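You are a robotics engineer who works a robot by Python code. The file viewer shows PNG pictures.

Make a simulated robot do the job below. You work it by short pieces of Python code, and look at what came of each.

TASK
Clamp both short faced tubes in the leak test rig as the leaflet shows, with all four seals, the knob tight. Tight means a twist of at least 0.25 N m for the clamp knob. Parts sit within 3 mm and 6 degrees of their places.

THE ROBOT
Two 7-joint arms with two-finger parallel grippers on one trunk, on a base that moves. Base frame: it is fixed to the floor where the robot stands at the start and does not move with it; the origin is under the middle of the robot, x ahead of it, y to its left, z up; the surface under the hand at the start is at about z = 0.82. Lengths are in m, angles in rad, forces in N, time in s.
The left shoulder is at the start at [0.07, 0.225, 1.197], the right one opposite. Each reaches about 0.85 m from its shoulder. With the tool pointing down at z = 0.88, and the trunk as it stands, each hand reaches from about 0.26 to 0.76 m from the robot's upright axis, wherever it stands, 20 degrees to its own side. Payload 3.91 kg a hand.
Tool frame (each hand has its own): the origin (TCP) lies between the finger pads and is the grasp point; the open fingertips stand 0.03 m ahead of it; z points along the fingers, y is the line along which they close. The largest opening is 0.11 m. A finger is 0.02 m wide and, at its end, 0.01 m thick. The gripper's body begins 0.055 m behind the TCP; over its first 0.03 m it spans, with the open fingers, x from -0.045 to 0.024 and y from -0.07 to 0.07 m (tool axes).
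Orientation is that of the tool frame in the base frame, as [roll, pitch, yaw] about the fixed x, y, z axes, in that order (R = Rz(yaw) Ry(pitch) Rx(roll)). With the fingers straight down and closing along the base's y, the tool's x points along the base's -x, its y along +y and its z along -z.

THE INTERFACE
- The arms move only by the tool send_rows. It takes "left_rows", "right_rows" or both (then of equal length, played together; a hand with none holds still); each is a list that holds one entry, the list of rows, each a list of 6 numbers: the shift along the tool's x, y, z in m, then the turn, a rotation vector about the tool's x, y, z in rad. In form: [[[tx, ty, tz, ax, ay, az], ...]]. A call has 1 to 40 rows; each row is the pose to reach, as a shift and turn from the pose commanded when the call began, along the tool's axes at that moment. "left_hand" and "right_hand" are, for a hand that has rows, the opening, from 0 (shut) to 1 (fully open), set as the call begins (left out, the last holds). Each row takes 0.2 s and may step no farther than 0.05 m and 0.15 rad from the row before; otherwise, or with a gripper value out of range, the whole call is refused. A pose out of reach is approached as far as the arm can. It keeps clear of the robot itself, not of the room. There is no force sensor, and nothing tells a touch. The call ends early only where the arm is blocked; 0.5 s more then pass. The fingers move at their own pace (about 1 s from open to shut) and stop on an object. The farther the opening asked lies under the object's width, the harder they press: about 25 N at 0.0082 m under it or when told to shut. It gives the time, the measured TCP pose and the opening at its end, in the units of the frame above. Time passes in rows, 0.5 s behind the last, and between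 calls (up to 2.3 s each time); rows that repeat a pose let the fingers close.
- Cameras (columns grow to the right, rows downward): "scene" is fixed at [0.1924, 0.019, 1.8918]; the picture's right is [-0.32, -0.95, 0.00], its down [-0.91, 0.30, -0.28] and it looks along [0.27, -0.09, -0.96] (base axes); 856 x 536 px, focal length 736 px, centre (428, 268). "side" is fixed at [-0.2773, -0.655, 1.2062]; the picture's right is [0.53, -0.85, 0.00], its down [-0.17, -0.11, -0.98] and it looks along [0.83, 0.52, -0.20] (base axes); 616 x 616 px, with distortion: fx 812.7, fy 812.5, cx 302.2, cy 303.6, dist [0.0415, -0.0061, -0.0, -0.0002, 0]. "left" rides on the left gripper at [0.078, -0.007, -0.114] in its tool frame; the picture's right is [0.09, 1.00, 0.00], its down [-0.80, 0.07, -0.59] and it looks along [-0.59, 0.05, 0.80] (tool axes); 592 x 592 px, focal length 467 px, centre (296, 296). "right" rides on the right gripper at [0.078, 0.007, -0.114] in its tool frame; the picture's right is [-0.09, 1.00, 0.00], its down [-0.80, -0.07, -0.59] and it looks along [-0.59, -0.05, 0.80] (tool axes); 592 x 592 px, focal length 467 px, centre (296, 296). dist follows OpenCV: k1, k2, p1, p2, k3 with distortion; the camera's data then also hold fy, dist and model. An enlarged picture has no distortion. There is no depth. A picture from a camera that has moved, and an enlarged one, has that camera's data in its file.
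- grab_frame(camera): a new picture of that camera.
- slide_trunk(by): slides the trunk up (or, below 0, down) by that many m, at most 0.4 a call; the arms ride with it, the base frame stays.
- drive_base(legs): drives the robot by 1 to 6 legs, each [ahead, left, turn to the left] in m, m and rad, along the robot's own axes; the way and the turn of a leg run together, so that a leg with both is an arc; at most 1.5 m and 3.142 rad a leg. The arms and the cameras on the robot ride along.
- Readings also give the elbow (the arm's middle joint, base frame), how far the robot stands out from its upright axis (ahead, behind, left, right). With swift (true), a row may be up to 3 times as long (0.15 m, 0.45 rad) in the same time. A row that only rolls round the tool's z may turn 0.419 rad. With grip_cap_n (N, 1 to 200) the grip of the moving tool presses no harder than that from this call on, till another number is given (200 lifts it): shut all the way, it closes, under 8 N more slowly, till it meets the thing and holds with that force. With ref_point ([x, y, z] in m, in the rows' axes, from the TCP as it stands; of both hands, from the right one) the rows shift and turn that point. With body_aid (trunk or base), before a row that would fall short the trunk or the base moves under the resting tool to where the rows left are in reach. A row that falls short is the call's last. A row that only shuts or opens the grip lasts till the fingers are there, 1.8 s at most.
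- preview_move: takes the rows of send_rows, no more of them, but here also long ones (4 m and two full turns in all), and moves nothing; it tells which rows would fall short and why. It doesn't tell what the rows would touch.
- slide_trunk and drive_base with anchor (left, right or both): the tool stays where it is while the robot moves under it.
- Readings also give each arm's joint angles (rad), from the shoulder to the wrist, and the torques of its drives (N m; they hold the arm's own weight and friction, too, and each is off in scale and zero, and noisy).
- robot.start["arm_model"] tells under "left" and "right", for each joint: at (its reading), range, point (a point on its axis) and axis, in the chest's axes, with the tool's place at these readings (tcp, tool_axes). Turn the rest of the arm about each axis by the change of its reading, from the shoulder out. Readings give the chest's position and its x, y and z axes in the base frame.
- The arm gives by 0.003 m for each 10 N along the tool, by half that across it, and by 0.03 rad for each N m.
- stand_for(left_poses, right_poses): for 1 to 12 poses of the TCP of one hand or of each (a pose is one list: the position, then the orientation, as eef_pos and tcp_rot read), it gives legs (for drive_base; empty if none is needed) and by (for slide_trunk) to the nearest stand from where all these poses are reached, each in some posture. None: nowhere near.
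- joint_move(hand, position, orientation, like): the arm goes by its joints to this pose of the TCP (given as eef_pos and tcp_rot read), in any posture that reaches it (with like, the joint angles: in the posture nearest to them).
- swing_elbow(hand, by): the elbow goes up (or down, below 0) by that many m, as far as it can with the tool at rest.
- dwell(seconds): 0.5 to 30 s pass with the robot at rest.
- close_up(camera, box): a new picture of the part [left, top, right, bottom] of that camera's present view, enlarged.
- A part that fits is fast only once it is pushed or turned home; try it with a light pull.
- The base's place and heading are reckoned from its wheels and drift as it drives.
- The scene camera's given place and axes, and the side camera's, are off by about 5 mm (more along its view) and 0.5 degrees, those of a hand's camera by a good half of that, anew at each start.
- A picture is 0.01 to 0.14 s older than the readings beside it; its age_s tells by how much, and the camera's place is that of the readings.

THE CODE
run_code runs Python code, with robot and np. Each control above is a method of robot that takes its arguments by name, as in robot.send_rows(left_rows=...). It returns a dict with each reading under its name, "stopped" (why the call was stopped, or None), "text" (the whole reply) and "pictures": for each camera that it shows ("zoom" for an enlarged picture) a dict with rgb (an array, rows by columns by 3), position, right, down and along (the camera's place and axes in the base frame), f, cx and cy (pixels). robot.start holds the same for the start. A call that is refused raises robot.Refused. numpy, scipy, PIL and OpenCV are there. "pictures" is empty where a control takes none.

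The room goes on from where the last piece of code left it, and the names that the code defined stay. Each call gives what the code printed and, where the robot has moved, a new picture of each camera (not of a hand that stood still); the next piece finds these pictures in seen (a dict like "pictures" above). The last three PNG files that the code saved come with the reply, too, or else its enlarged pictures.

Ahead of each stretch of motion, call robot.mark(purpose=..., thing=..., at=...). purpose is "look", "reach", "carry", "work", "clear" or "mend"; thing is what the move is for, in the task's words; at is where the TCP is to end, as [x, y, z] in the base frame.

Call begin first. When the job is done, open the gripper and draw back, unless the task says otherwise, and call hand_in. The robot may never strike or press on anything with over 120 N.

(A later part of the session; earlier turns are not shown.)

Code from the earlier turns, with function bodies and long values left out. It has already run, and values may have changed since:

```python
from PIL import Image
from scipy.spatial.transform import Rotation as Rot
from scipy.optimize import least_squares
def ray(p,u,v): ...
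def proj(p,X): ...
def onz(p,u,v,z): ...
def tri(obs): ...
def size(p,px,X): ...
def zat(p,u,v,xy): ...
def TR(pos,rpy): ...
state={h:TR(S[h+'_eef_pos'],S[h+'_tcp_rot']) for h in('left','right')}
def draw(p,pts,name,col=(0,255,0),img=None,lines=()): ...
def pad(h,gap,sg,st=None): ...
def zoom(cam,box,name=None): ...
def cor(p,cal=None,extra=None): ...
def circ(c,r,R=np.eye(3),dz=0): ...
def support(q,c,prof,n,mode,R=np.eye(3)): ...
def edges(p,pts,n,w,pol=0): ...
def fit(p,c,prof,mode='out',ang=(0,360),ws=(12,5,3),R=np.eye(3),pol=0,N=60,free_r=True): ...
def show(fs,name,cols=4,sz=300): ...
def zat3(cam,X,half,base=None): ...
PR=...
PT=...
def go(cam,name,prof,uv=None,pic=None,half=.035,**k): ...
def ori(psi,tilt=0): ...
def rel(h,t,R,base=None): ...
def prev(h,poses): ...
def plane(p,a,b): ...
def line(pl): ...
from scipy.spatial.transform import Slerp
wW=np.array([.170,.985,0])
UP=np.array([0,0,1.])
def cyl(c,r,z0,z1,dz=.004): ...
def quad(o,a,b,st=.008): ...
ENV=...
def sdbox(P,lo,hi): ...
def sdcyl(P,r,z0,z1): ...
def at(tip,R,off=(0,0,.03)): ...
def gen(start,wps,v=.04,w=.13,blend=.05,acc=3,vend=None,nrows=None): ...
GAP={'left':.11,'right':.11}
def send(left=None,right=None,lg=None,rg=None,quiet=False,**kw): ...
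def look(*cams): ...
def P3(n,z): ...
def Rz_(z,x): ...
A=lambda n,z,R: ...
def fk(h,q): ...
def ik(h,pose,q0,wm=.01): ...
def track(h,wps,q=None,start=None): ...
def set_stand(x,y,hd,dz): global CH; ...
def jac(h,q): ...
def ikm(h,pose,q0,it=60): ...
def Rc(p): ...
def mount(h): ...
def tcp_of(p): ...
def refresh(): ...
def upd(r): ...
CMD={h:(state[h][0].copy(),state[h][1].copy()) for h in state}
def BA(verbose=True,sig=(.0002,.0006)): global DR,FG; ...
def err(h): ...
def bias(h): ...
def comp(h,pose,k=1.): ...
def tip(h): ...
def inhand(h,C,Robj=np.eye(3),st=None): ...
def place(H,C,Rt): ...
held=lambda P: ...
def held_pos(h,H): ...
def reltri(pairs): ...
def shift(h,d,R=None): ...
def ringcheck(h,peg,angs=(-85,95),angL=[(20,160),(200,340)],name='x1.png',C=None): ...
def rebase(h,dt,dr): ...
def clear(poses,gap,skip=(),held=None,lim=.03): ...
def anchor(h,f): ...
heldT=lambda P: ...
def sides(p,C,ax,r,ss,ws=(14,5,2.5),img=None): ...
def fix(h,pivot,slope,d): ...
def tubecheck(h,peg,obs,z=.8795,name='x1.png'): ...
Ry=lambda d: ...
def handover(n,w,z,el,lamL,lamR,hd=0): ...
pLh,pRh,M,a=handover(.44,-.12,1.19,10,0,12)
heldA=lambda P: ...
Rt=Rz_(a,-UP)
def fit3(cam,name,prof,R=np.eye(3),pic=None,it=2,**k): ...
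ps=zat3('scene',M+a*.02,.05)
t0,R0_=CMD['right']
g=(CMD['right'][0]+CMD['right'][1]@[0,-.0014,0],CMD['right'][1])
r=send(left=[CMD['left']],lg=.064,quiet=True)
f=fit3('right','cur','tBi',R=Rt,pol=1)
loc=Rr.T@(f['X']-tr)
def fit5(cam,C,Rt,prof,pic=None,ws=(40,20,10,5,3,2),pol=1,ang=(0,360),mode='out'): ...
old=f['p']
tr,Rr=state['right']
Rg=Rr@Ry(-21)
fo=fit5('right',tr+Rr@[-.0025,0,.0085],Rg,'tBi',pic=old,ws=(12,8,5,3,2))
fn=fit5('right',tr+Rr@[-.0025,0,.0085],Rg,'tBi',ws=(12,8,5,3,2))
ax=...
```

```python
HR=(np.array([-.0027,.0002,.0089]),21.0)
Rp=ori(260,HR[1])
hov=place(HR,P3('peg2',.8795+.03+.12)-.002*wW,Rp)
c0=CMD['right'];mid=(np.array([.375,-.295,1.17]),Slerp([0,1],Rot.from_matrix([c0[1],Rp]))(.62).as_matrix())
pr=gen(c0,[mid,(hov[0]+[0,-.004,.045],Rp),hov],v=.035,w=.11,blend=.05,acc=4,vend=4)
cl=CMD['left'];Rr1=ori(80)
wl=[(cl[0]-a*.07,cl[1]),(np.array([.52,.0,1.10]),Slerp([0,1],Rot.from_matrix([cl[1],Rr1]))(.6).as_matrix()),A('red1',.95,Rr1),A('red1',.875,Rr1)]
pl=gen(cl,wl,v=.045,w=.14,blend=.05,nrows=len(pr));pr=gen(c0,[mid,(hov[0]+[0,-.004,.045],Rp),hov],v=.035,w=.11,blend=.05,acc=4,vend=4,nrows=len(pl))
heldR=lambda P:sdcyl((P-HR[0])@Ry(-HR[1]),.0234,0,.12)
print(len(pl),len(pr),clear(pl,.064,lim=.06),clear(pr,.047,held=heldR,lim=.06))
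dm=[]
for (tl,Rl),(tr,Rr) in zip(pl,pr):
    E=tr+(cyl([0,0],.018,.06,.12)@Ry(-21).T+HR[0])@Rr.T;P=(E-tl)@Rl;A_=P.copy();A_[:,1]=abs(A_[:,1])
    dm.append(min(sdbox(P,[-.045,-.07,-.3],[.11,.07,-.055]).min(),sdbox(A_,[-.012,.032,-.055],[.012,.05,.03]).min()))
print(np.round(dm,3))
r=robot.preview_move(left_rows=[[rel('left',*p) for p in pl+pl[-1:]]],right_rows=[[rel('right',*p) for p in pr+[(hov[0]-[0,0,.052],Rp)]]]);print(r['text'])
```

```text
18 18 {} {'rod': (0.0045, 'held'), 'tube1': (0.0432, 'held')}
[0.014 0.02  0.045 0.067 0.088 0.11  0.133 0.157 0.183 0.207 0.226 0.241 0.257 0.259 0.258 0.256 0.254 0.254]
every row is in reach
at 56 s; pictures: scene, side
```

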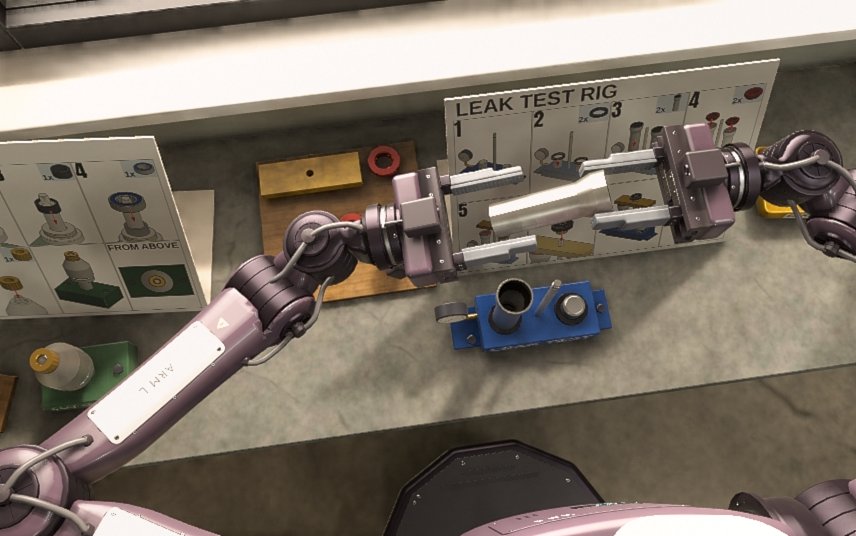

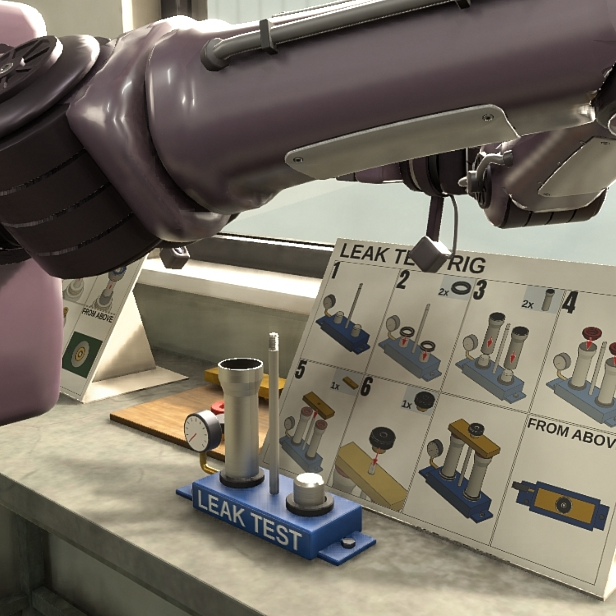

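```python
mid=(np.array([.37,-.31,1.18]),Slerp([0,1],Rot.from_matrix([c0[1],Rp]))(.8).as_matrix())
wr=[mid,(hov[0]+[-.002,-.014,.085],Rp),hov]
pr=gen(c0,wr,v=.035,w=.11,blend=.045,acc=4,vend=4);pl=gen(cl,wl,v=.045,w=.14,blend=.05,nrows=len(pr))
c=clear(pr,.047,held=heldR,lim=.06);print(len(pl),len(pr),c)
r=robot.preview_move(left_rows=[[rel('left',*p) for p in pl+pl[-1:]]],right_rows=[[rel('right',*p) for p in pr+[(hov[0]-[0,0,.052],Rp)]]]);print(r['text'])
assert min(v[0] for v in c.values())>.018 and 'every row' in r['text']
robot.mark(purpose='carry',thing='second tube',at=(hov[0]-[0,0,.051]).round(3).tolist())
r=send(left=pl,right=pr)
tr,Rr=state['right'];fn=fit5('right',tr+Rr@HR[0],Rr@Ry(-21),'tBi',ws=(12,8,5,3,2));ax=Rr.T@fn['R'][:,2];print(Rr.T@(fn['X']-tr),ax,np.degrees(np.arctan2(ax[0],ax[2])))
look('side','scene');ps=zat3('side',P3('peg2',.93),.09);Image.fromarray(ps['rgb']).save('x2.png');show([fn],'x1.png',1,500)
```

```text
18 17 {'rod': (0.0216, 'held'), 'tube1': (0.0511, 'held')}
Traceback (most recent call last):
  File "code61", line 6, in <module>
    r=robot.preview_move(left_rows=[[rel('left',*p) for p in pl+pl[-1:]]],right_rows=[[rel('right',*p) for p in pr+[(hov[0]-[0,0,.052],Rp)]]]);print(r['text'])
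Refused: give rows for one hand, or as many for the one as for the other
at 56 s; pictures: none, as the robot has not moved
```

```python
pr=gen(c0,wr,v=.035,w=.11,blend=.045,acc=4,vend=4,nrows=len(pl))
c=clear(pr,.047,held=heldR,lim=.06);print(len(pl),len(pr),c)
r=robot.preview_move(left_rows=[[rel('left',*p) for p in pl+pl[-1:]]],right_rows=[[rel('right',*p) for p in pr+[(hov[0]-[0,0,.052],Rp)]]]);print(r['text'])
assert min(v[0] for v in c.values())>.018 and 'every row' in r['text']
robot.mark(purpose='carry',thing='second tube',at=(hov[0]-[0,0,.051]).round(3).tolist())
r=send(left=pl,right=pr)
tr,Rr=state['right'];fn=fit5('right',tr+Rr@HR[0],Rr@Ry(-21),'tBi',ws=(12,8,5,3,2));ax=Rr.T@fn['R'][:,2];print(Rr.T@(fn['X']-tr),ax,np.degrees(np.arctan2(ax[0],ax[2])))
look('side','scene');ps=zat3('side',P3('peg2',.93),.09);Image.fromarray(ps['rgb']).save('x2.png');show([fn],'x1.png',1,500)
```

```text
18 18 {'rod': (0.0216, 'held'), 'tube1': (0.0511, 'held')}
every row is in reach
left rows 18 pos [0.5751 0.0004 0.9026] err mm [-1.6  0.9 -2.4] rot mrad [ 0.7  0.7 -2.3] gap 0.0643 
  q [1.894, 0.483, -2.206, 1.426, -1.129, 0.346, 0.93] tau [19.03, -0.4, 6.05, -3.32, 0.01, 0.08, -0.08] elbow [0.3792, 0.1916, 1.2716]
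right rows 18 pos [ 0.3575 -0.2695  1.037 ] err mm [-0.8  1.2  0.2] rot mrad [-5.4  2.1 -0.3] gap 0.046 
  q [-0.586, 2.388, 0.738, 2.231, -0.703, 0.546, 1.497] tau [12.16, 2.64, 6.6, -3.56, 0.72, 0.09, -0.22] elbow [0.1215, -0.5433, 1.3793]
stopped None clock 60.3 chest [-0.0062, -0.0935, 1.1973]
right X [ 0.3583 -0.2637  1.0295] axis [ 0.0011 -0.0057 -1.    ] frac 1.00 rms 0.16
[-0.0028  0.0002  0.009 ] [ 0.3581 -0.0032  0.9337] 20.98356214950353
at 60 s; pictures: scene, right, left, side, x2.png, x1.png
```

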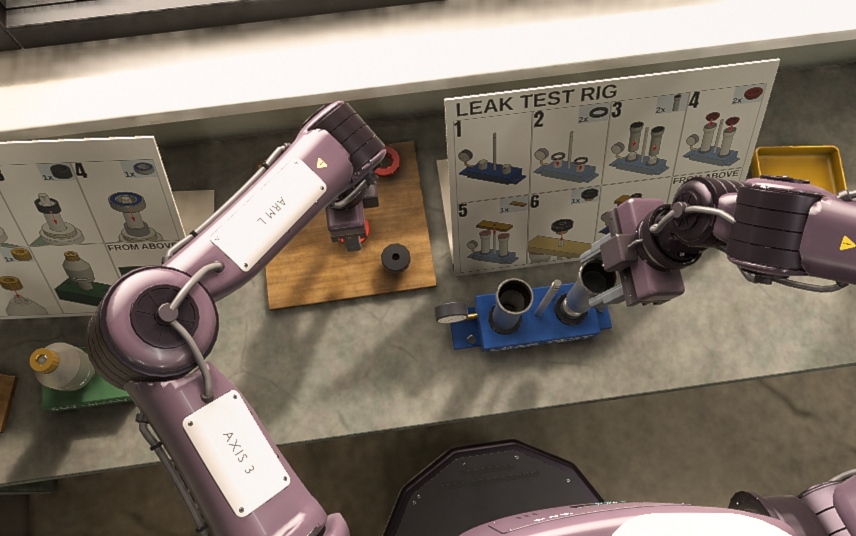

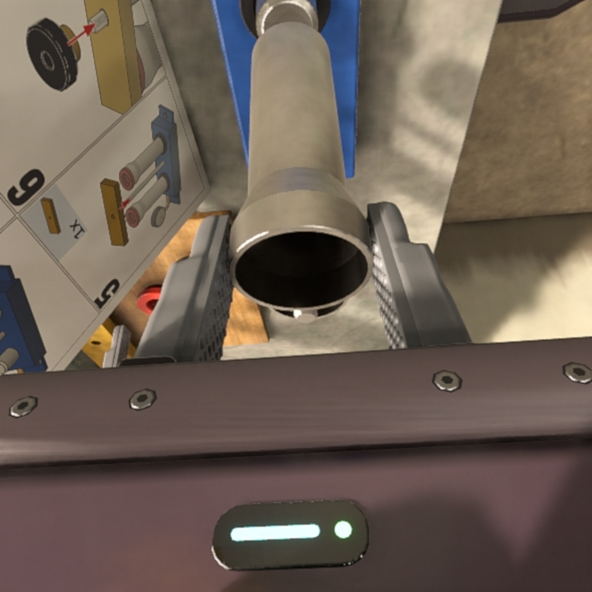

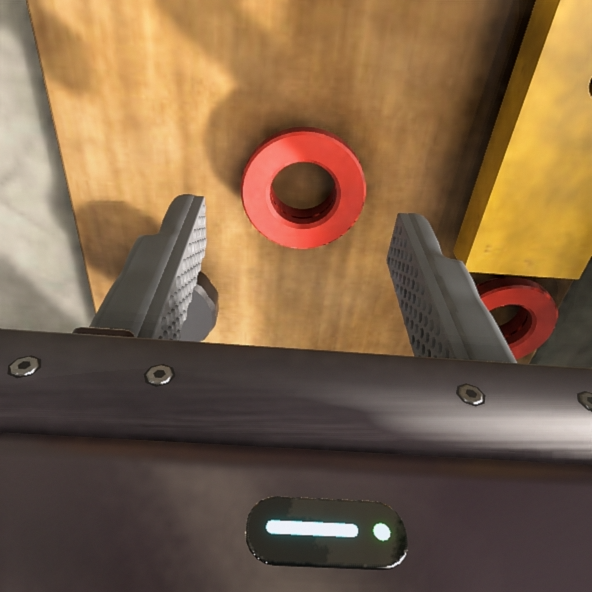

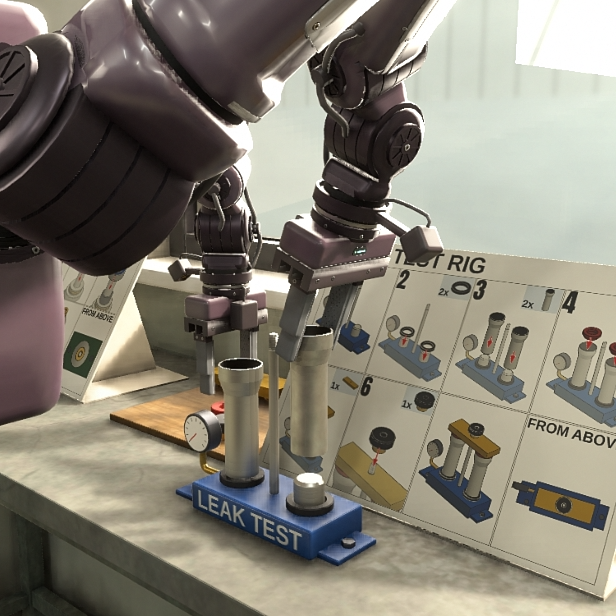

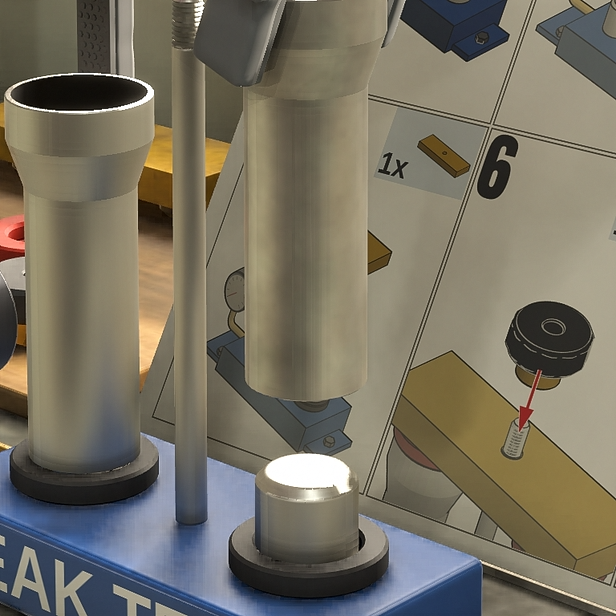

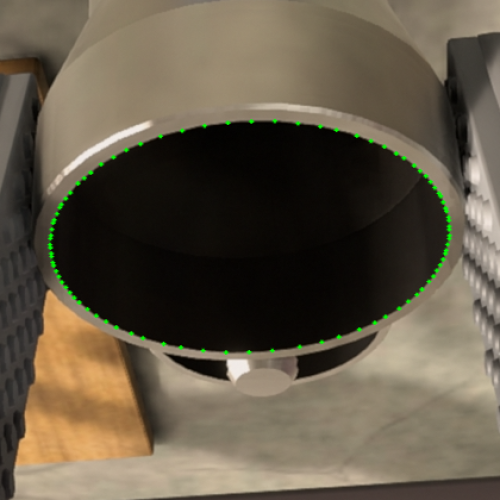

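```python
def tube2(z0,name='x1.png'):
    look('side','scene');B0=P3('peg2',z0)
    ps=zat3('side',B0+[0,0,.015],.055);pR=zat3('right',B0+[0,0,.02],.05);pc=zat3('scene',B0+[0,0,.02],.045)
    im=[x['rgb'].copy() for x in(ps,pR,pc)]
    o=[sides(ps,B0,UP,.018,[.004,.015,.03,.045,.06],img=im[0]),sides(ps,P3('peg2',.8795),UP,.0155,[-.008,-.012,-.016],ws=(5,3),img=im[0]),
       sides(pR,B0,UP,.018,[.01,.02,.03,.045,.06,.075],ws=(20,6,3),img=im[1]),sides(pR,P3('peg2',.8795),UP,.0155,[-.005,-.01,-.015],ws=(12,4),img=im[1]),
       sides(pc,B0,UP,.018,[.005,.015,.03,.045],ws=(10,4,2),img=im[2]),sides(pc,P3('peg2',.8582),UP,.024,[-.002,-.004,-.006],ws=(6,3),img=im[2])]
    Image.fromarray(np.hstack([im[0][40:576],im[1][:536],im[2]])).save(name);return ps,pR,pc,o
ps,pR,pc,o=tube2(.9095)
PT['cur']=P3('peg2',.9095);f0=go('side','cur','tN',pic=ps,ws=(12,4,2),ang=(5,175));zb=zat(cor(ps),*f0['uv'],PT['peg2'][:2])[2];print('bottom z',zb)
```

```text
side u [ 0.52 -0.85  0.  ] off [-0.28 -1.   -0.39 -0.07 -1.32] dr [-0.03  0.68 -0.02 -0.46  0.69] 
side u [ 0.52 -0.85  0.  ] off [0.03 0.13 0.34] dr [-0.11 -0.05  0.17] [1. 1. 0.]
right u [ 0.97 -0.23  0.  ] off [-0.6  -0.65 -0.67 -0.71 -0.74 -0.8 ] dr [0.22 0.23 0.22 0.22 0.22 0.2 ] 
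right u [ 0.97 -0.23  0.  ] off [0.56 0.54 0.56] dr [0.15 0.1  0.15] 
scene u [-0.86 -0.52  0.  ] off [ 1.11  1.25  2.09 -0.46] dr [-0.02  0.17  1.04 -1.49] [1. 1. 0. 1.]
scene u [-0.86 -0.52  0.  ] off [0.4  0.41 0.43] dr [-0.67 -0.69 -0.71] 
side cur uv [304.7 392. ] dr -0.10 frac 0.93 rms 0.47
bottom z 0.9086806878997451
at 60 s; pictures: none, as the robot has not moved
```

```python
r=send(right=gen(CMD['right'],[shift('right',[.0012,.0003,-.0287])],v=.012,acc=2))
ps,pR,pc,o=tube2(.880)
PT['cur']=P3('peg2',.880);f0=go('side','cur','tN',pic=ps,ws=(8,4,2),ang=(5,175));zb=zat(cor(ps),*f0['uv'],PT['peg2'][:2])[2];print('bottom z',zb)
```

```text
right rows 4 pos [ 0.36   -0.2684  1.0078] err mm [ 0.5  2.  -0.3] rot mrad [-5.2  2.4 -0.8] gap 0.046 
  q [-0.651, 2.405, 0.71, 2.229, -0.667, 0.471, 1.478] tau [12.47, 2.54, 6.49, -2.71, 0.87, 0.0, -0.22] elbow [0.134, -0.5411, 1.3737]
stopped None clock 61.4 chest [-0.006, -0.0936, 1.1973]
side u [ 0.52 -0.85  0.  ] off [ 1.57  0.51  0.34 -0.96  0.17] dr [ 1.05 -0.16 -0.07  1.17 -0.03] 
side u [ 0.52 -0.85  0.  ] off [0.07 0.14 0.11] dr [-0.11 -0.04 -0.07] 
right u [ 0.98 -0.21  0.  ] off [1.6  1.58 1.55 1.48 1.44 1.4 ] dr [ 0.01  0.01 -0.   -0.02 -0.03 -0.04] 
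right u [ 0.98 -0.21  0.  ] off [-0.37  1.52  1.48] dr [0.17 1.19 0.2 ] [0. 0. 1.]
scene u [-0.86 -0.52  0.  ] off [-0.14 -0.39  0.67  1.45] dr [-0.02 -0.24  0.89  1.7 ] [1. 1. 1. 0.]
scene u [-0.86 -0.52  0.  ] off [0.38 0.38 0.41] dr [-0.68 -0.68 -0.72] 
side cur uv [311.3 395.2] dr -0.14 frac 0.61 rms 0.71
bottom z 0.8786908854417679
at 61 s; pictures: scene, right, side
```

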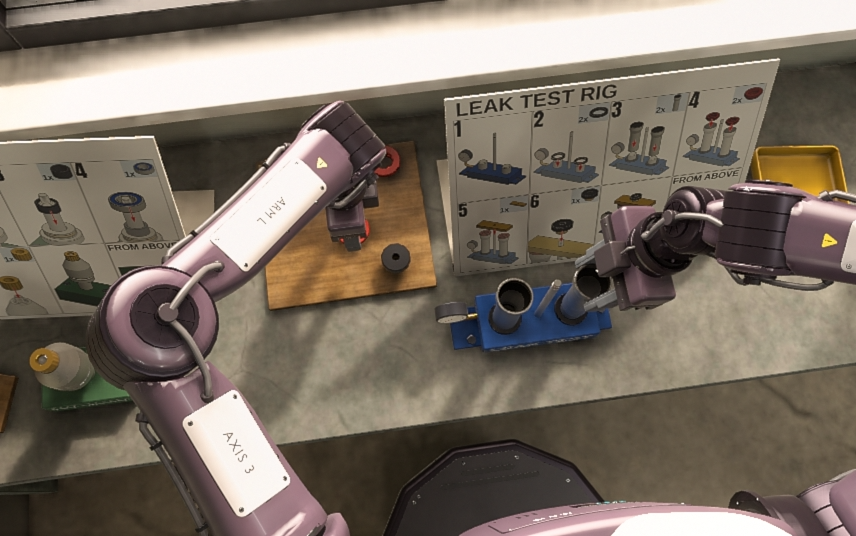

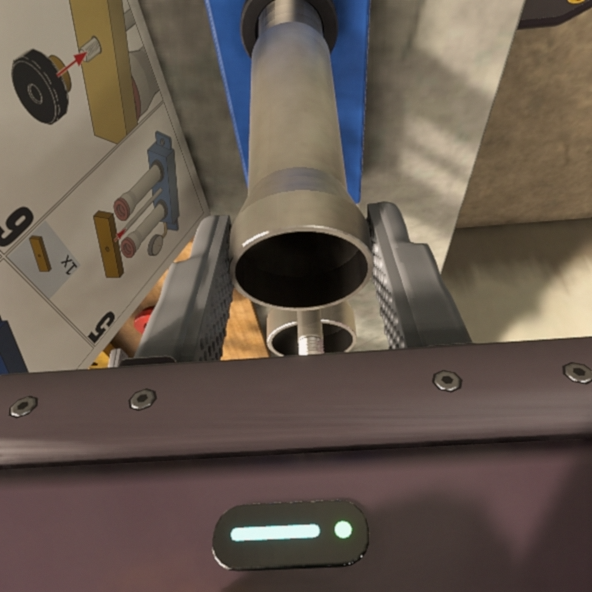

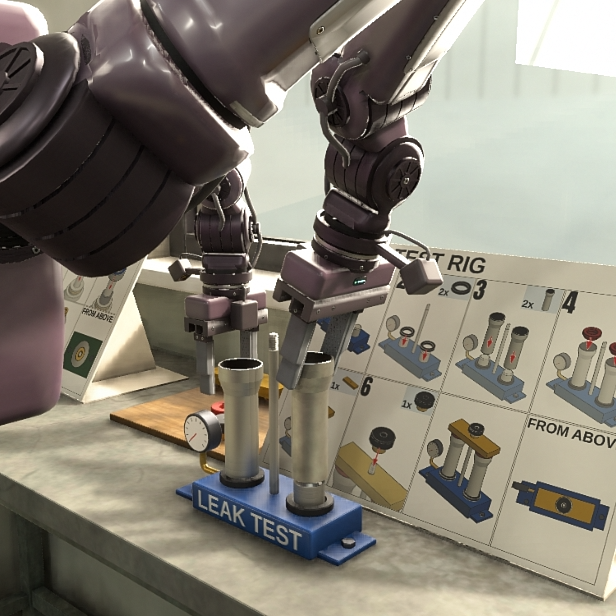

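```python
dz=.0228;d=np.array([-.0001,.0003,0])
pr=[shift('right',d+[0,0,-dz*k]) for k in(.12,.3,.55,.78,.93,1)]
r=send(right=pr)
look('side');ps=zat3('side',P3('rod',.875),.08);Image.fromarray(ps['rgb']).save('x1.png')
PT['cur']=P3('peg2',.8582);f0=go('side','cur','tN',ws=(8,4,2),ang=(5,175));print('bottom z',zat(cor(f0['p']),*f0['uv'],PT['peg2'][:2])[2])
tr,Rr=state['right'];fn=fit5('right',tr+Rr@HR[0],Rr@Ry(-21),'tBi',ws=(12,8,5,3,2));ax=Rr.T@fn['R'][:,2];print(Rr.T@(fn['X']-tr),ax,np.degrees(np.arctan2(ax[0],ax[2])))
```

```text
right rows 6 pos [ 0.3589 -0.2685  0.9846] err mm [-0.5  1.5 -0.8] rot mrad [-4.8  2.6 -0.3] gap 0.046 
  q [-0.744, 2.389, 0.744, 2.222, -0.691, 0.405, 1.445] tau [12.22, 2.73, 6.65, -2.36, 0.9, 0.04, -0.21] elbow [0.1481, -0.5491, 1.3522]
stopped None clock 63.0 chest [-0.0058, -0.0941, 1.1952]
side cur uv [311.3 312.7] dr -0.93 frac 0.75 rms 0.56
bottom z 0.8579034320653007
right X [ 0.3598 -0.2628  0.9771] axis [ 0.0007 -0.0059 -1.    ] frac 1.00 rms 0.16
[-0.0028  0.0002  0.009 ] [ 0.3588 -0.0034  0.9334] 21.02947988771472
at 63 s; pictures: scene, right, side, x1.png
```

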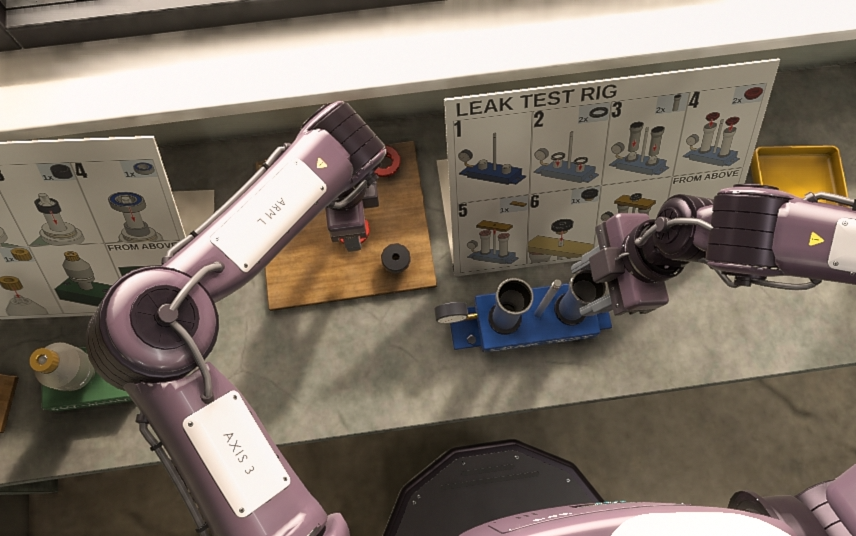

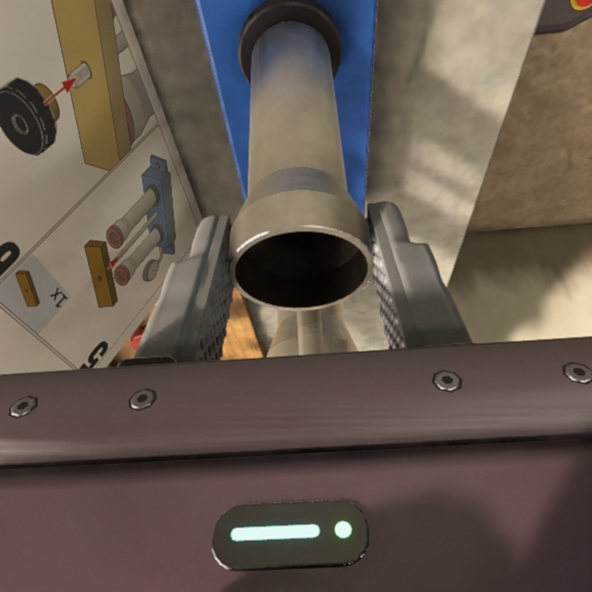

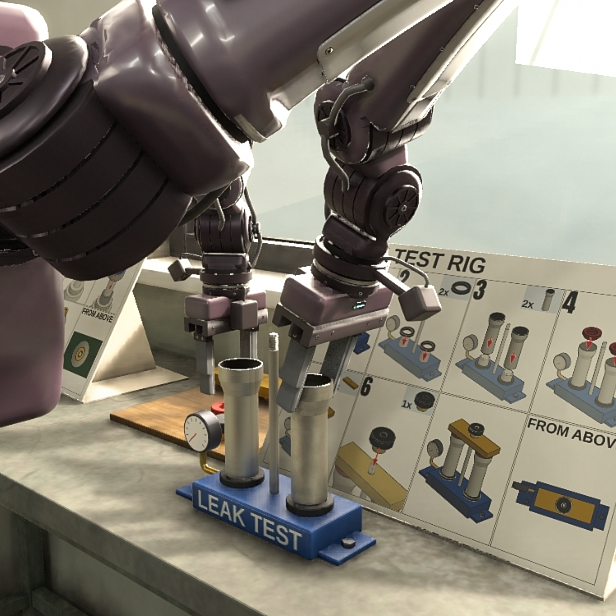

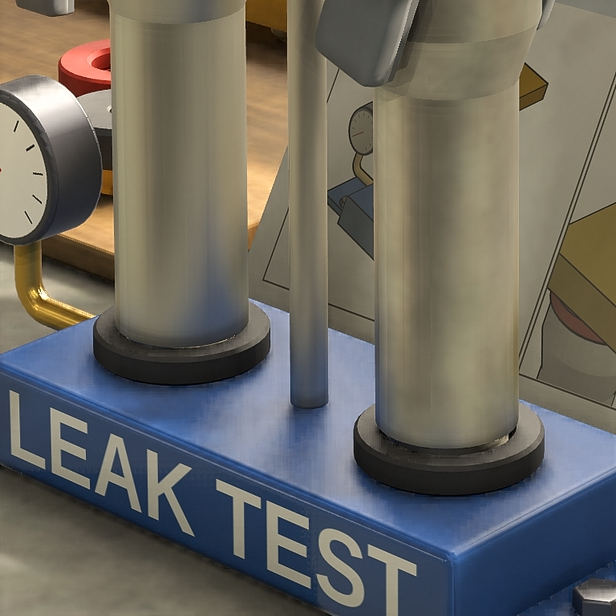

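```python
refresh()
f=go('left','red1','redtop',ws=(14,6,3,2),pol=-1);s0=anchor('left',f);b=s0[0]-CMD['left'][0];print('bias',b*1e3)
show([f],'x2.png',1,400)
obsR=(np.array([.328,-.452,1.10]),ori(259,36))
c0=shift('right',[0,0,-.001])
pr=gen(c0,[(c0[0]-c0[1][:,2]*.06,c0[1]),obsR],v=.04,w=.12,blend=.04)
r=robot.preview_move(right_rows=[[rel('right',*p) for p in pr]]);print(r['text'],clear(pr,.062,lim=.05))
assert 'every row' in r['text']
robot.mark(purpose='clear',thing='second tube',at=obsR[0].round(3).tolist())
r=send(right=[c0,c0,c0,c0],rg=.064,quiet=True);print(GAP)
assert GAP['right']>.058
g=at(P3('red1',.8388)-b*[1,.6,.3],Rr1)
pl=gen(CMD['left'],[g],v=.015,acc=2)
robot.mark(purpose='reach',thing='first red seal',at=g[0].round(3).tolist())
r=send(left=pl,right=pr)
f=go('left','red1','redtop',ws=(14,6,3,2),pol=-1);s0=anchor('left',f);H=inhand('left',PT['red1'],st=s0);print(H[0],(s0[0]-CMD['left'][0])*1e3)
look('side');ps=zat3('side',PT['red1'],.04);Image.fromarray(ps['rgb']).save('x1.png')
```

```text
left red1 uv [298.4 283.9] dr 0.26 frac 0.67 rms 0.68
bias [-2.0018 -0.4041 -1.3523]
every row is in reach {'rod': (0.0447, 'tip')}
{'left': 0.0643, 'right': 0.064}
left rows 8 pos [ 0.5794 -0.0013  0.8691] err mm [ 0.7 -1.1 -0.1] rot mrad [-0.2  0.5 -2.7] gap 0.0643 
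  q [1.803, 0.469, -2.196, 1.367, -1.096, 0.3, 0.906] tau [18.94, -0.67, 5.77, -2.89, 0.02, 0.04, -0.12] elbow [0.3855, 0.1889, 1.2496]
right rows 8 pos [ 0.3304 -0.4518  1.101 ] err mm [2.4 0.2 1. ] rot mrad [ 1.4 -0.9 -3.8] gap 0.064 
  q [-0.105, 1.826, 0.367, 1.983, -1.283, 0.866, 0.717] tau [8.71, 11.14, 7.76, -1.3, 0.72, 0.34, -0.15] elbow [-0.0067, -0.617, 1.2789]
stopped None clock 67.0 chest [-0.0067, -0.0941, 1.1978]
left red1 uv [305.9 292.8] dr -0.14 frac 0.65 rms 0.36
[ 0.0007 -0.0018  0.0234] [-0.3666 -1.2862  0.1465]
at 67 s; pictures: scene, right, left, side, x2.png, x1.png
```

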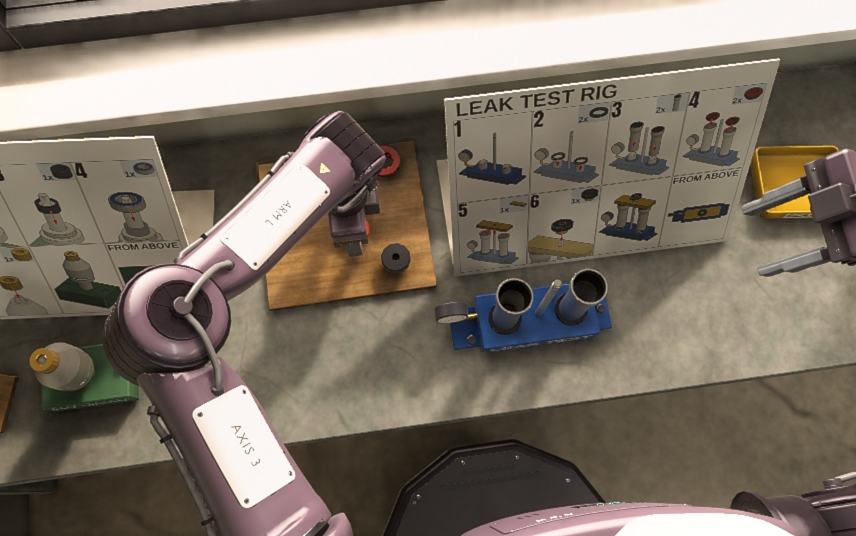

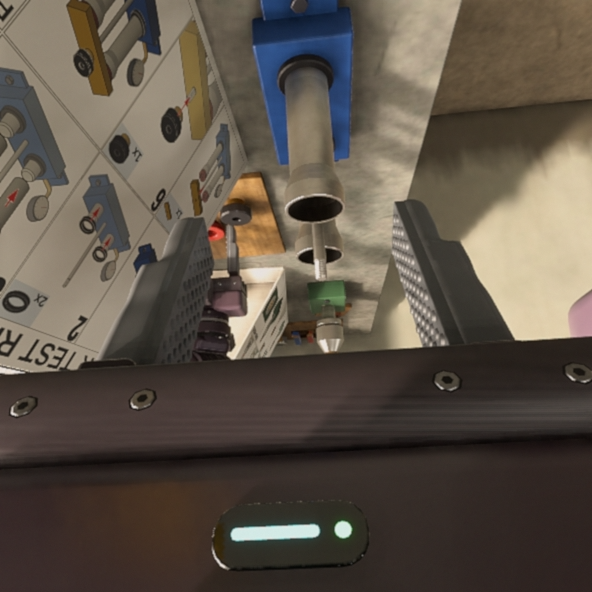

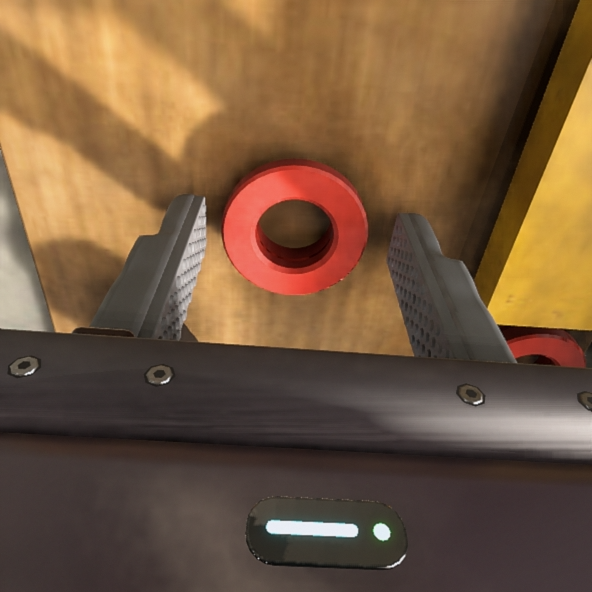

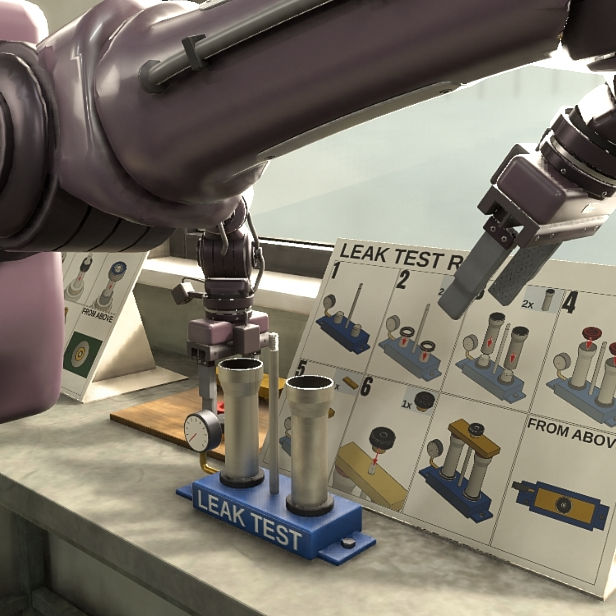

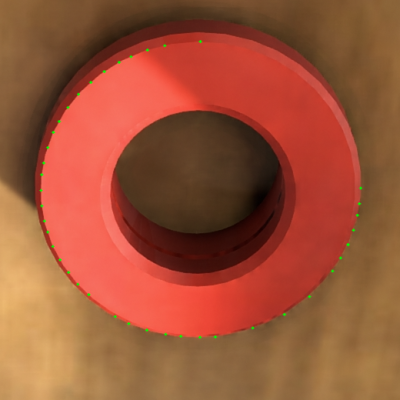

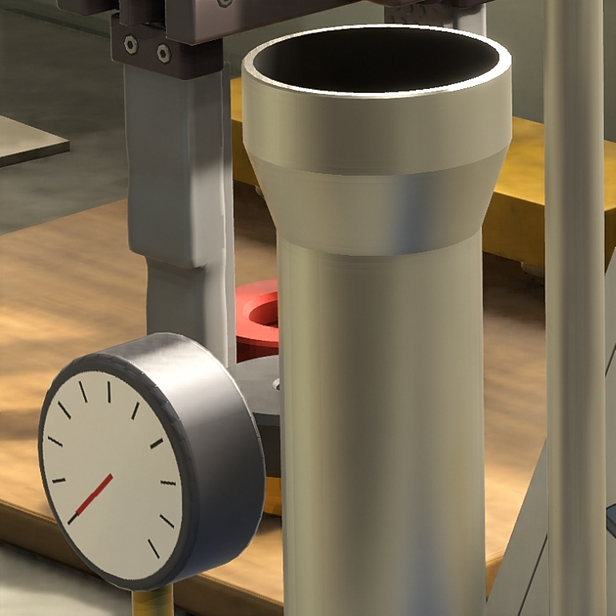

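```python
look('side','scene');refresh()
REF={}
for n,pg in(('tube1','peg1'),('tube2','peg2')):
    PT[n]=P3(pg,.9778)
    a1=go('side',n,'tBi',ws=(14,6,3,2),pol=1);a2=go('scene',n,'tBi',ws=(14,6,3,2),pol=1)
    PT[n]=reltri([(a1,None),(a2,None)]);print(n,(PT[n]-P3(pg,.9778))*1e3);REF[n,'side']=a1;REF[n,'scene']=a2
REF['tube2','right']=go('right','tube2','tBi',ws=(24,8,3,2),pol=1);print((REF['tube2','right']['C']-PT['tube2'])*1e3)
REF['tube1','right']=go('right','tube1','tBi',ws=(24,8,3,2),pol=1,ang=[(100,255),(285,440)]);print((REF['tube1','right']['C']-PT['tube1'])*1e3)
REF['rod','side']=go('side','rod','rod',ws=(4,2),ang=(175,365));REF['rod','scene']=go('scene','rod','rod',ws=(4,3),ang=(190,400))
show(list(REF.values()),'x2.png',4)
ENV['tube2']=np.r_[cyl(PT['peg2'],.018,.858,.95),cyl(PT['peg2'],.0234,.95,.978)]
g=(CMD['left'][0]+CMD['left'][1]@[0,-.0013,0],CMD['left'][1])
r=send(left=[g]*5,lg=0)
p=zat3('left',PT['red1'],.038);Image.fromarray(p['rgb']).save('x1.png')
```

```text
side tube1 uv [308.3 310.2] dr -0.06 frac 1.00 rms 0.12
scene tube1 uv [424.7 265.3] dr -0.11 frac 1.00 rms 0.12
tri [ 0.3772 -0.1684  0.9774] [0.1, 0.1]
tube1 [ 0.6932  0.3123 -0.3856]
side tube2 uv [307.6 310.9] dr -0.09 frac 1.00 rms 0.15
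scene tube2 uv [427.2 266.9] dr -0.10 frac 1.00 rms 0.12
tri [ 0.3598 -0.2628  0.9775] [0.05, 0.05]
tube2 [ 0.3462  0.1718 -0.3463]
right tube2 uv [282.5 296. ] dr -0.02 frac 1.00 rms 0.22
[ 1.8506 -0.5204 -0.1356]
right tube1 uv [287.1 296.6] dr -0.05 frac 1.00 rms 0.16
[ 1.6755 -0.3673  0.2019]
side rod uv [306.7 308.8] dr -0.58 frac 1.00 rms 0.32
scene rod uv [426.8 266.8] dr -0.02 frac 0.86 rms 0.38
left rows 5 pos [0.5783 0.0011 0.8674] err mm [ 0.8  1.1 -1.8] rot mrad [ 6.2  3.2 -4.3] gap 0.0488 
  q [1.801, 0.468, -2.196, 1.365, -1.1, 0.3, 0.906] tau [18.59, -1.08, 5.9, -3.48, -0.06, 0.17, -0.12] elbow [0.3844, 0.1874, 1.2501]
stopped None clock 68.7 chest [-0.0067, -0.0941, 1.1978]
at 69 s; pictures: scene, left, side, x2.png, x1.png
```

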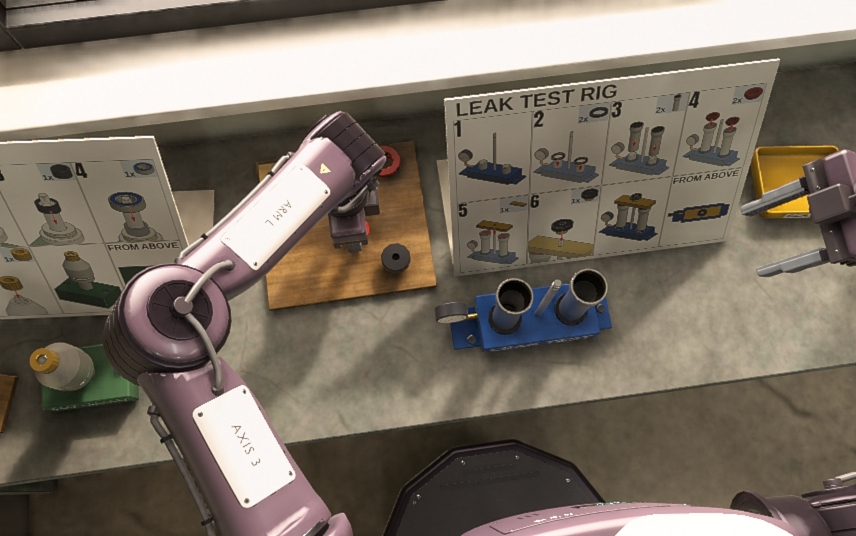

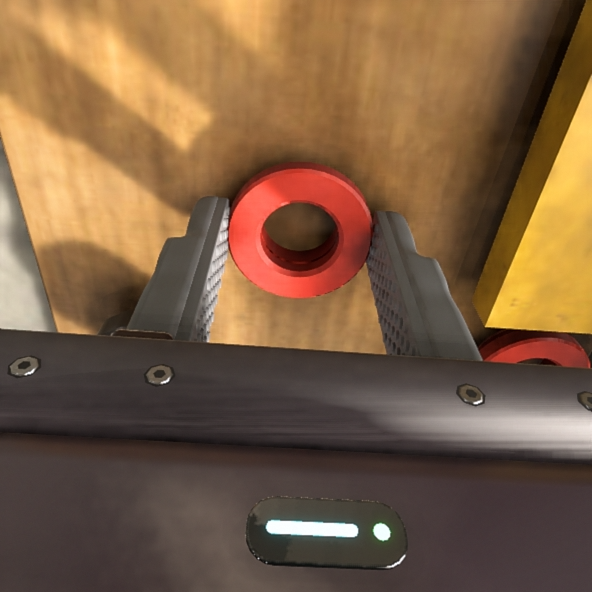

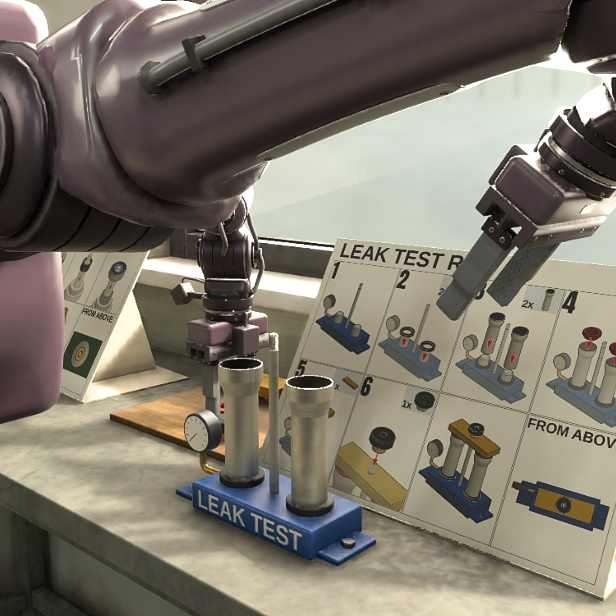

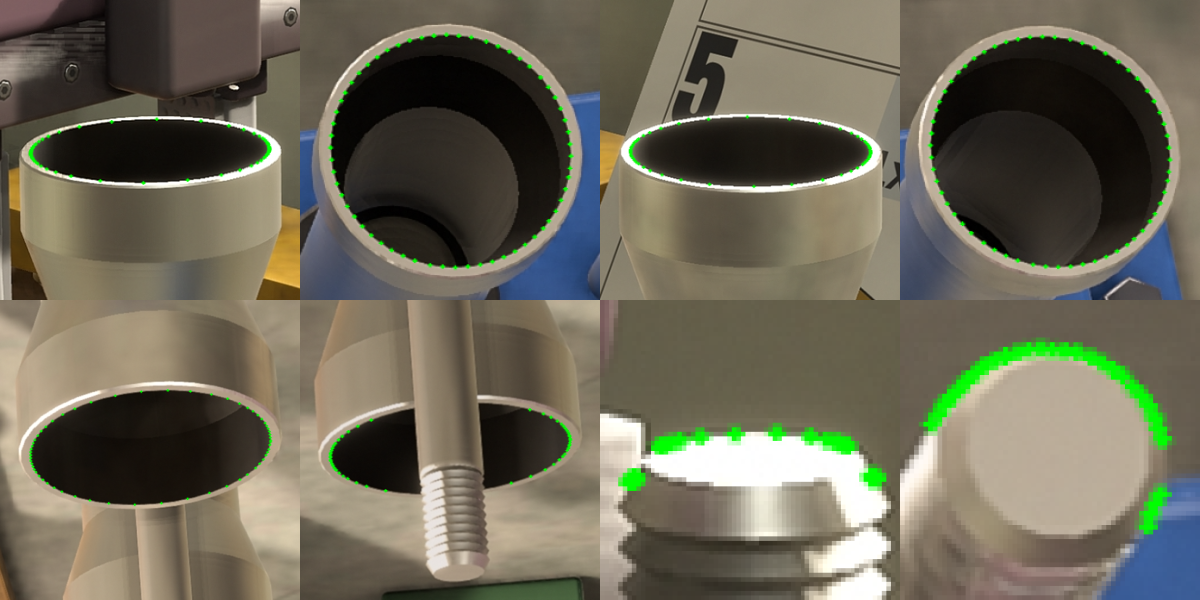

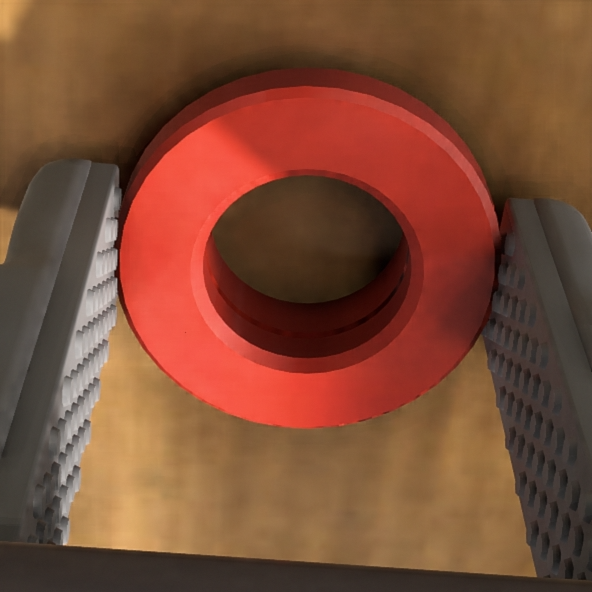

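```python
H=(np.array([.0003,0,.0234]),None)
heldS=lambda P:sdcyl(P,.0253,.023,.04)
hov=place(H,P3('tube1',1.0),Rr1);c0=CMD['left']
wps=[(c0[0]+[0,0,.12],Rr1),(np.array([.47,-.07,1.06]),Rr1),(hov[0]+[0,.002,.035],Rr1),hov]
pl=gen(c0,wps,v=.042,blend=.05,vend=4);c=clear(pl,.05,held=heldS,lim=.04);print(len(pl),c)
assert min(v[0] for v in c.values())>.004
robot.mark(purpose='carry',thing='first red seal',at=(hov[0]-[0,0,.015]).round(3).tolist())
r=send(left=pl)
look('side');PT['cur']=P3('tube1',1.0)
ps=zat3('side',PT['cur']-[0,0,.015],.035);pL=zat3('left',PT['cur'],.04);pR=zat3('right',PT['cur']-[0,0,.015],.04)
Image.fromarray(np.hstack([ps['rgb'][12:604],pL['rgb'],pR['rgb']])).save('x1.png')
```

```text
13 {'rod': (0.0177, 'held'), 'tube1': (0.0049, 'held')}
left rows 13 pos [ 0.3772 -0.1698  1.0233] err mm [-0.  -1.2 -0.1] rot mrad [ 4.   1.7 -3.9] gap 0.0488 
  q [2.18, 0.213, -1.899, 1.894, -1.199, 0.503, 1.677] tau [14.5, 2.96, 6.48, -3.99, 0.04, 0.1, -0.09] elbow [0.3478, 0.1176, 1.3613]
stopped None clock 71.7 chest [-0.0071, -0.0953, 1.1979]
at 72 s; pictures: scene, left, side, x1.png
```

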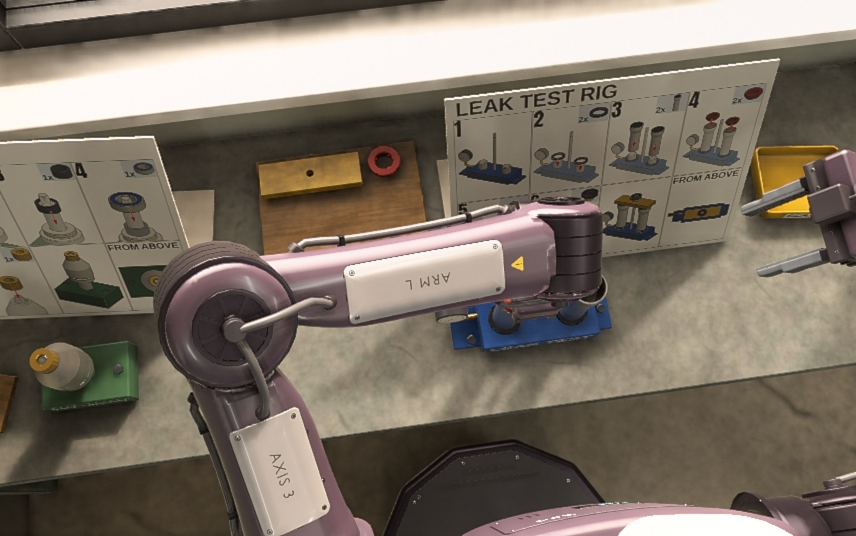

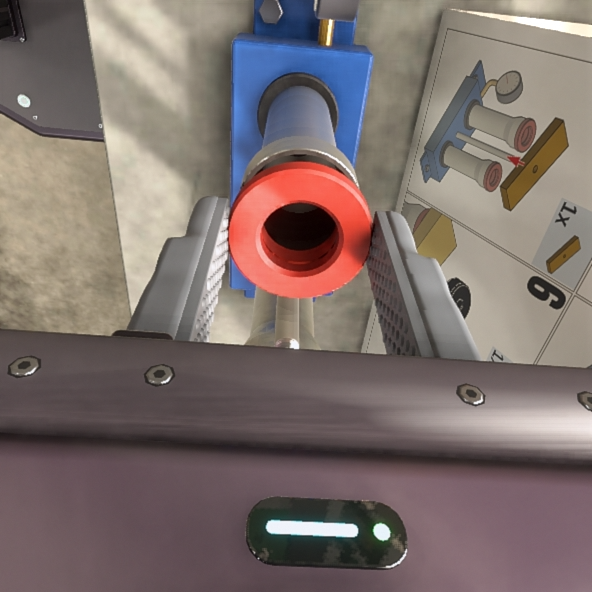

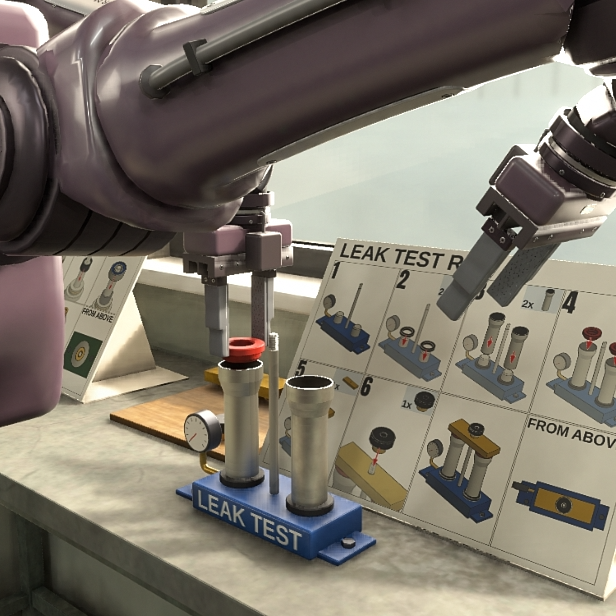

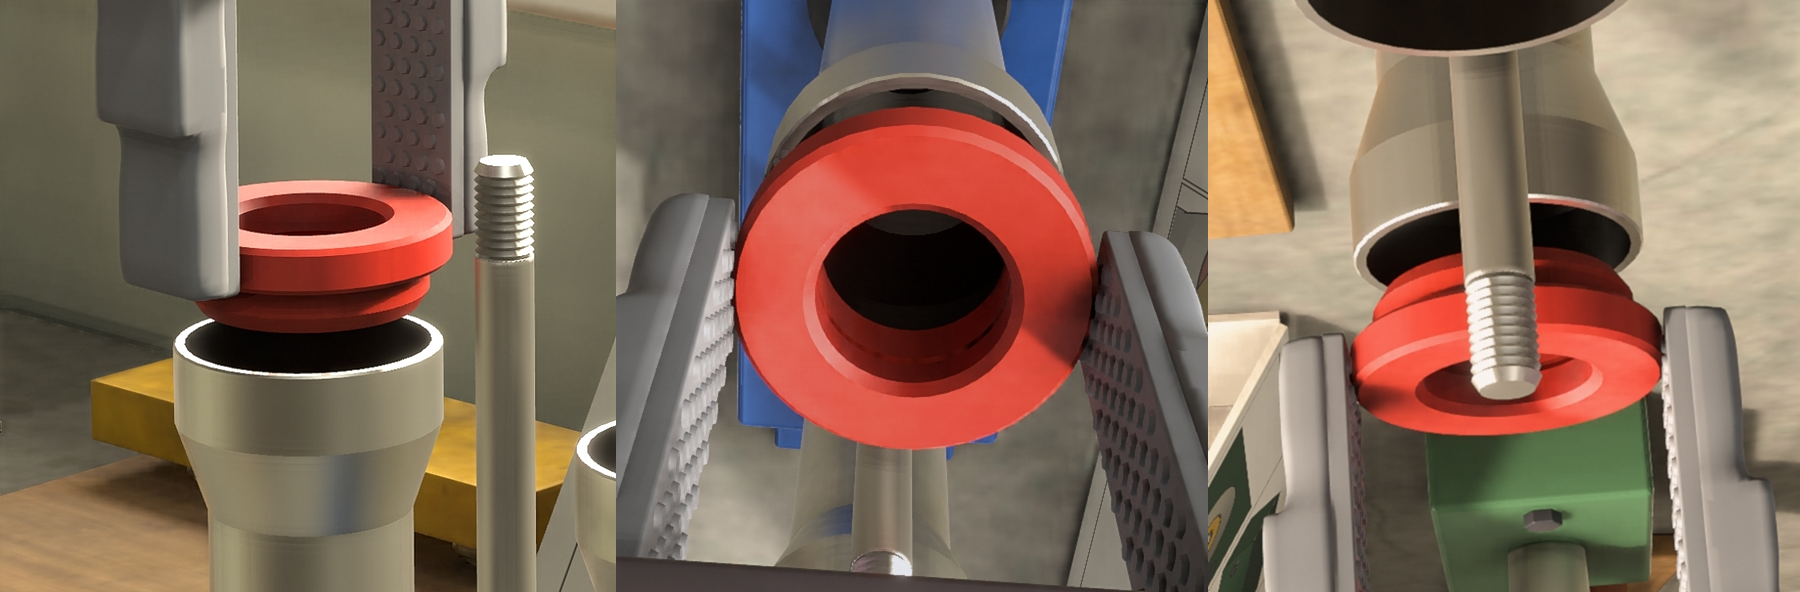

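```python
PR['red']=[(.0241,0),(.0251,-.001),(.0251,-.008)]
def redcheck(tube,z,ps,pR,name='x2.png'):
    PT['cur']=P3(tube,z)
    f0=go('side','cur','red',pic=ps,ws=(14,6,3,2),ang=(-85,5),free_r=False)
    f2=go('right','cur','red',pic=pR,ws=(24,8,3,2),ang=(10,170))
    X=reltri([(f0,REF[tube,'side']),(f2,REF[tube,'right'])]);print('offset',(X-PT[tube])*1e3);show([f0,f2],name,2,500);return X
X=redcheck('tube1',1.0,ps,pR)
sides(ps,P3('tube1',.9895),UP,.0208,[0],ws=(10,4,2))
```

```text
side cur uv [318.8 231.6] dr -0.00 frac 0.67 rms 0.63
right cur uv [296.1 386.6] dr 0.40 frac 0.81 rms 0.62
tri [ 0.3758 -0.1718  1.0006] [0.91, 0.91]
offset [-1.4597 -3.4012 23.2016]
side u [ 0.59 -0.8   0.  ] off [1.62] dr [-0.58]
at 72 s; pictures: x2.png
```

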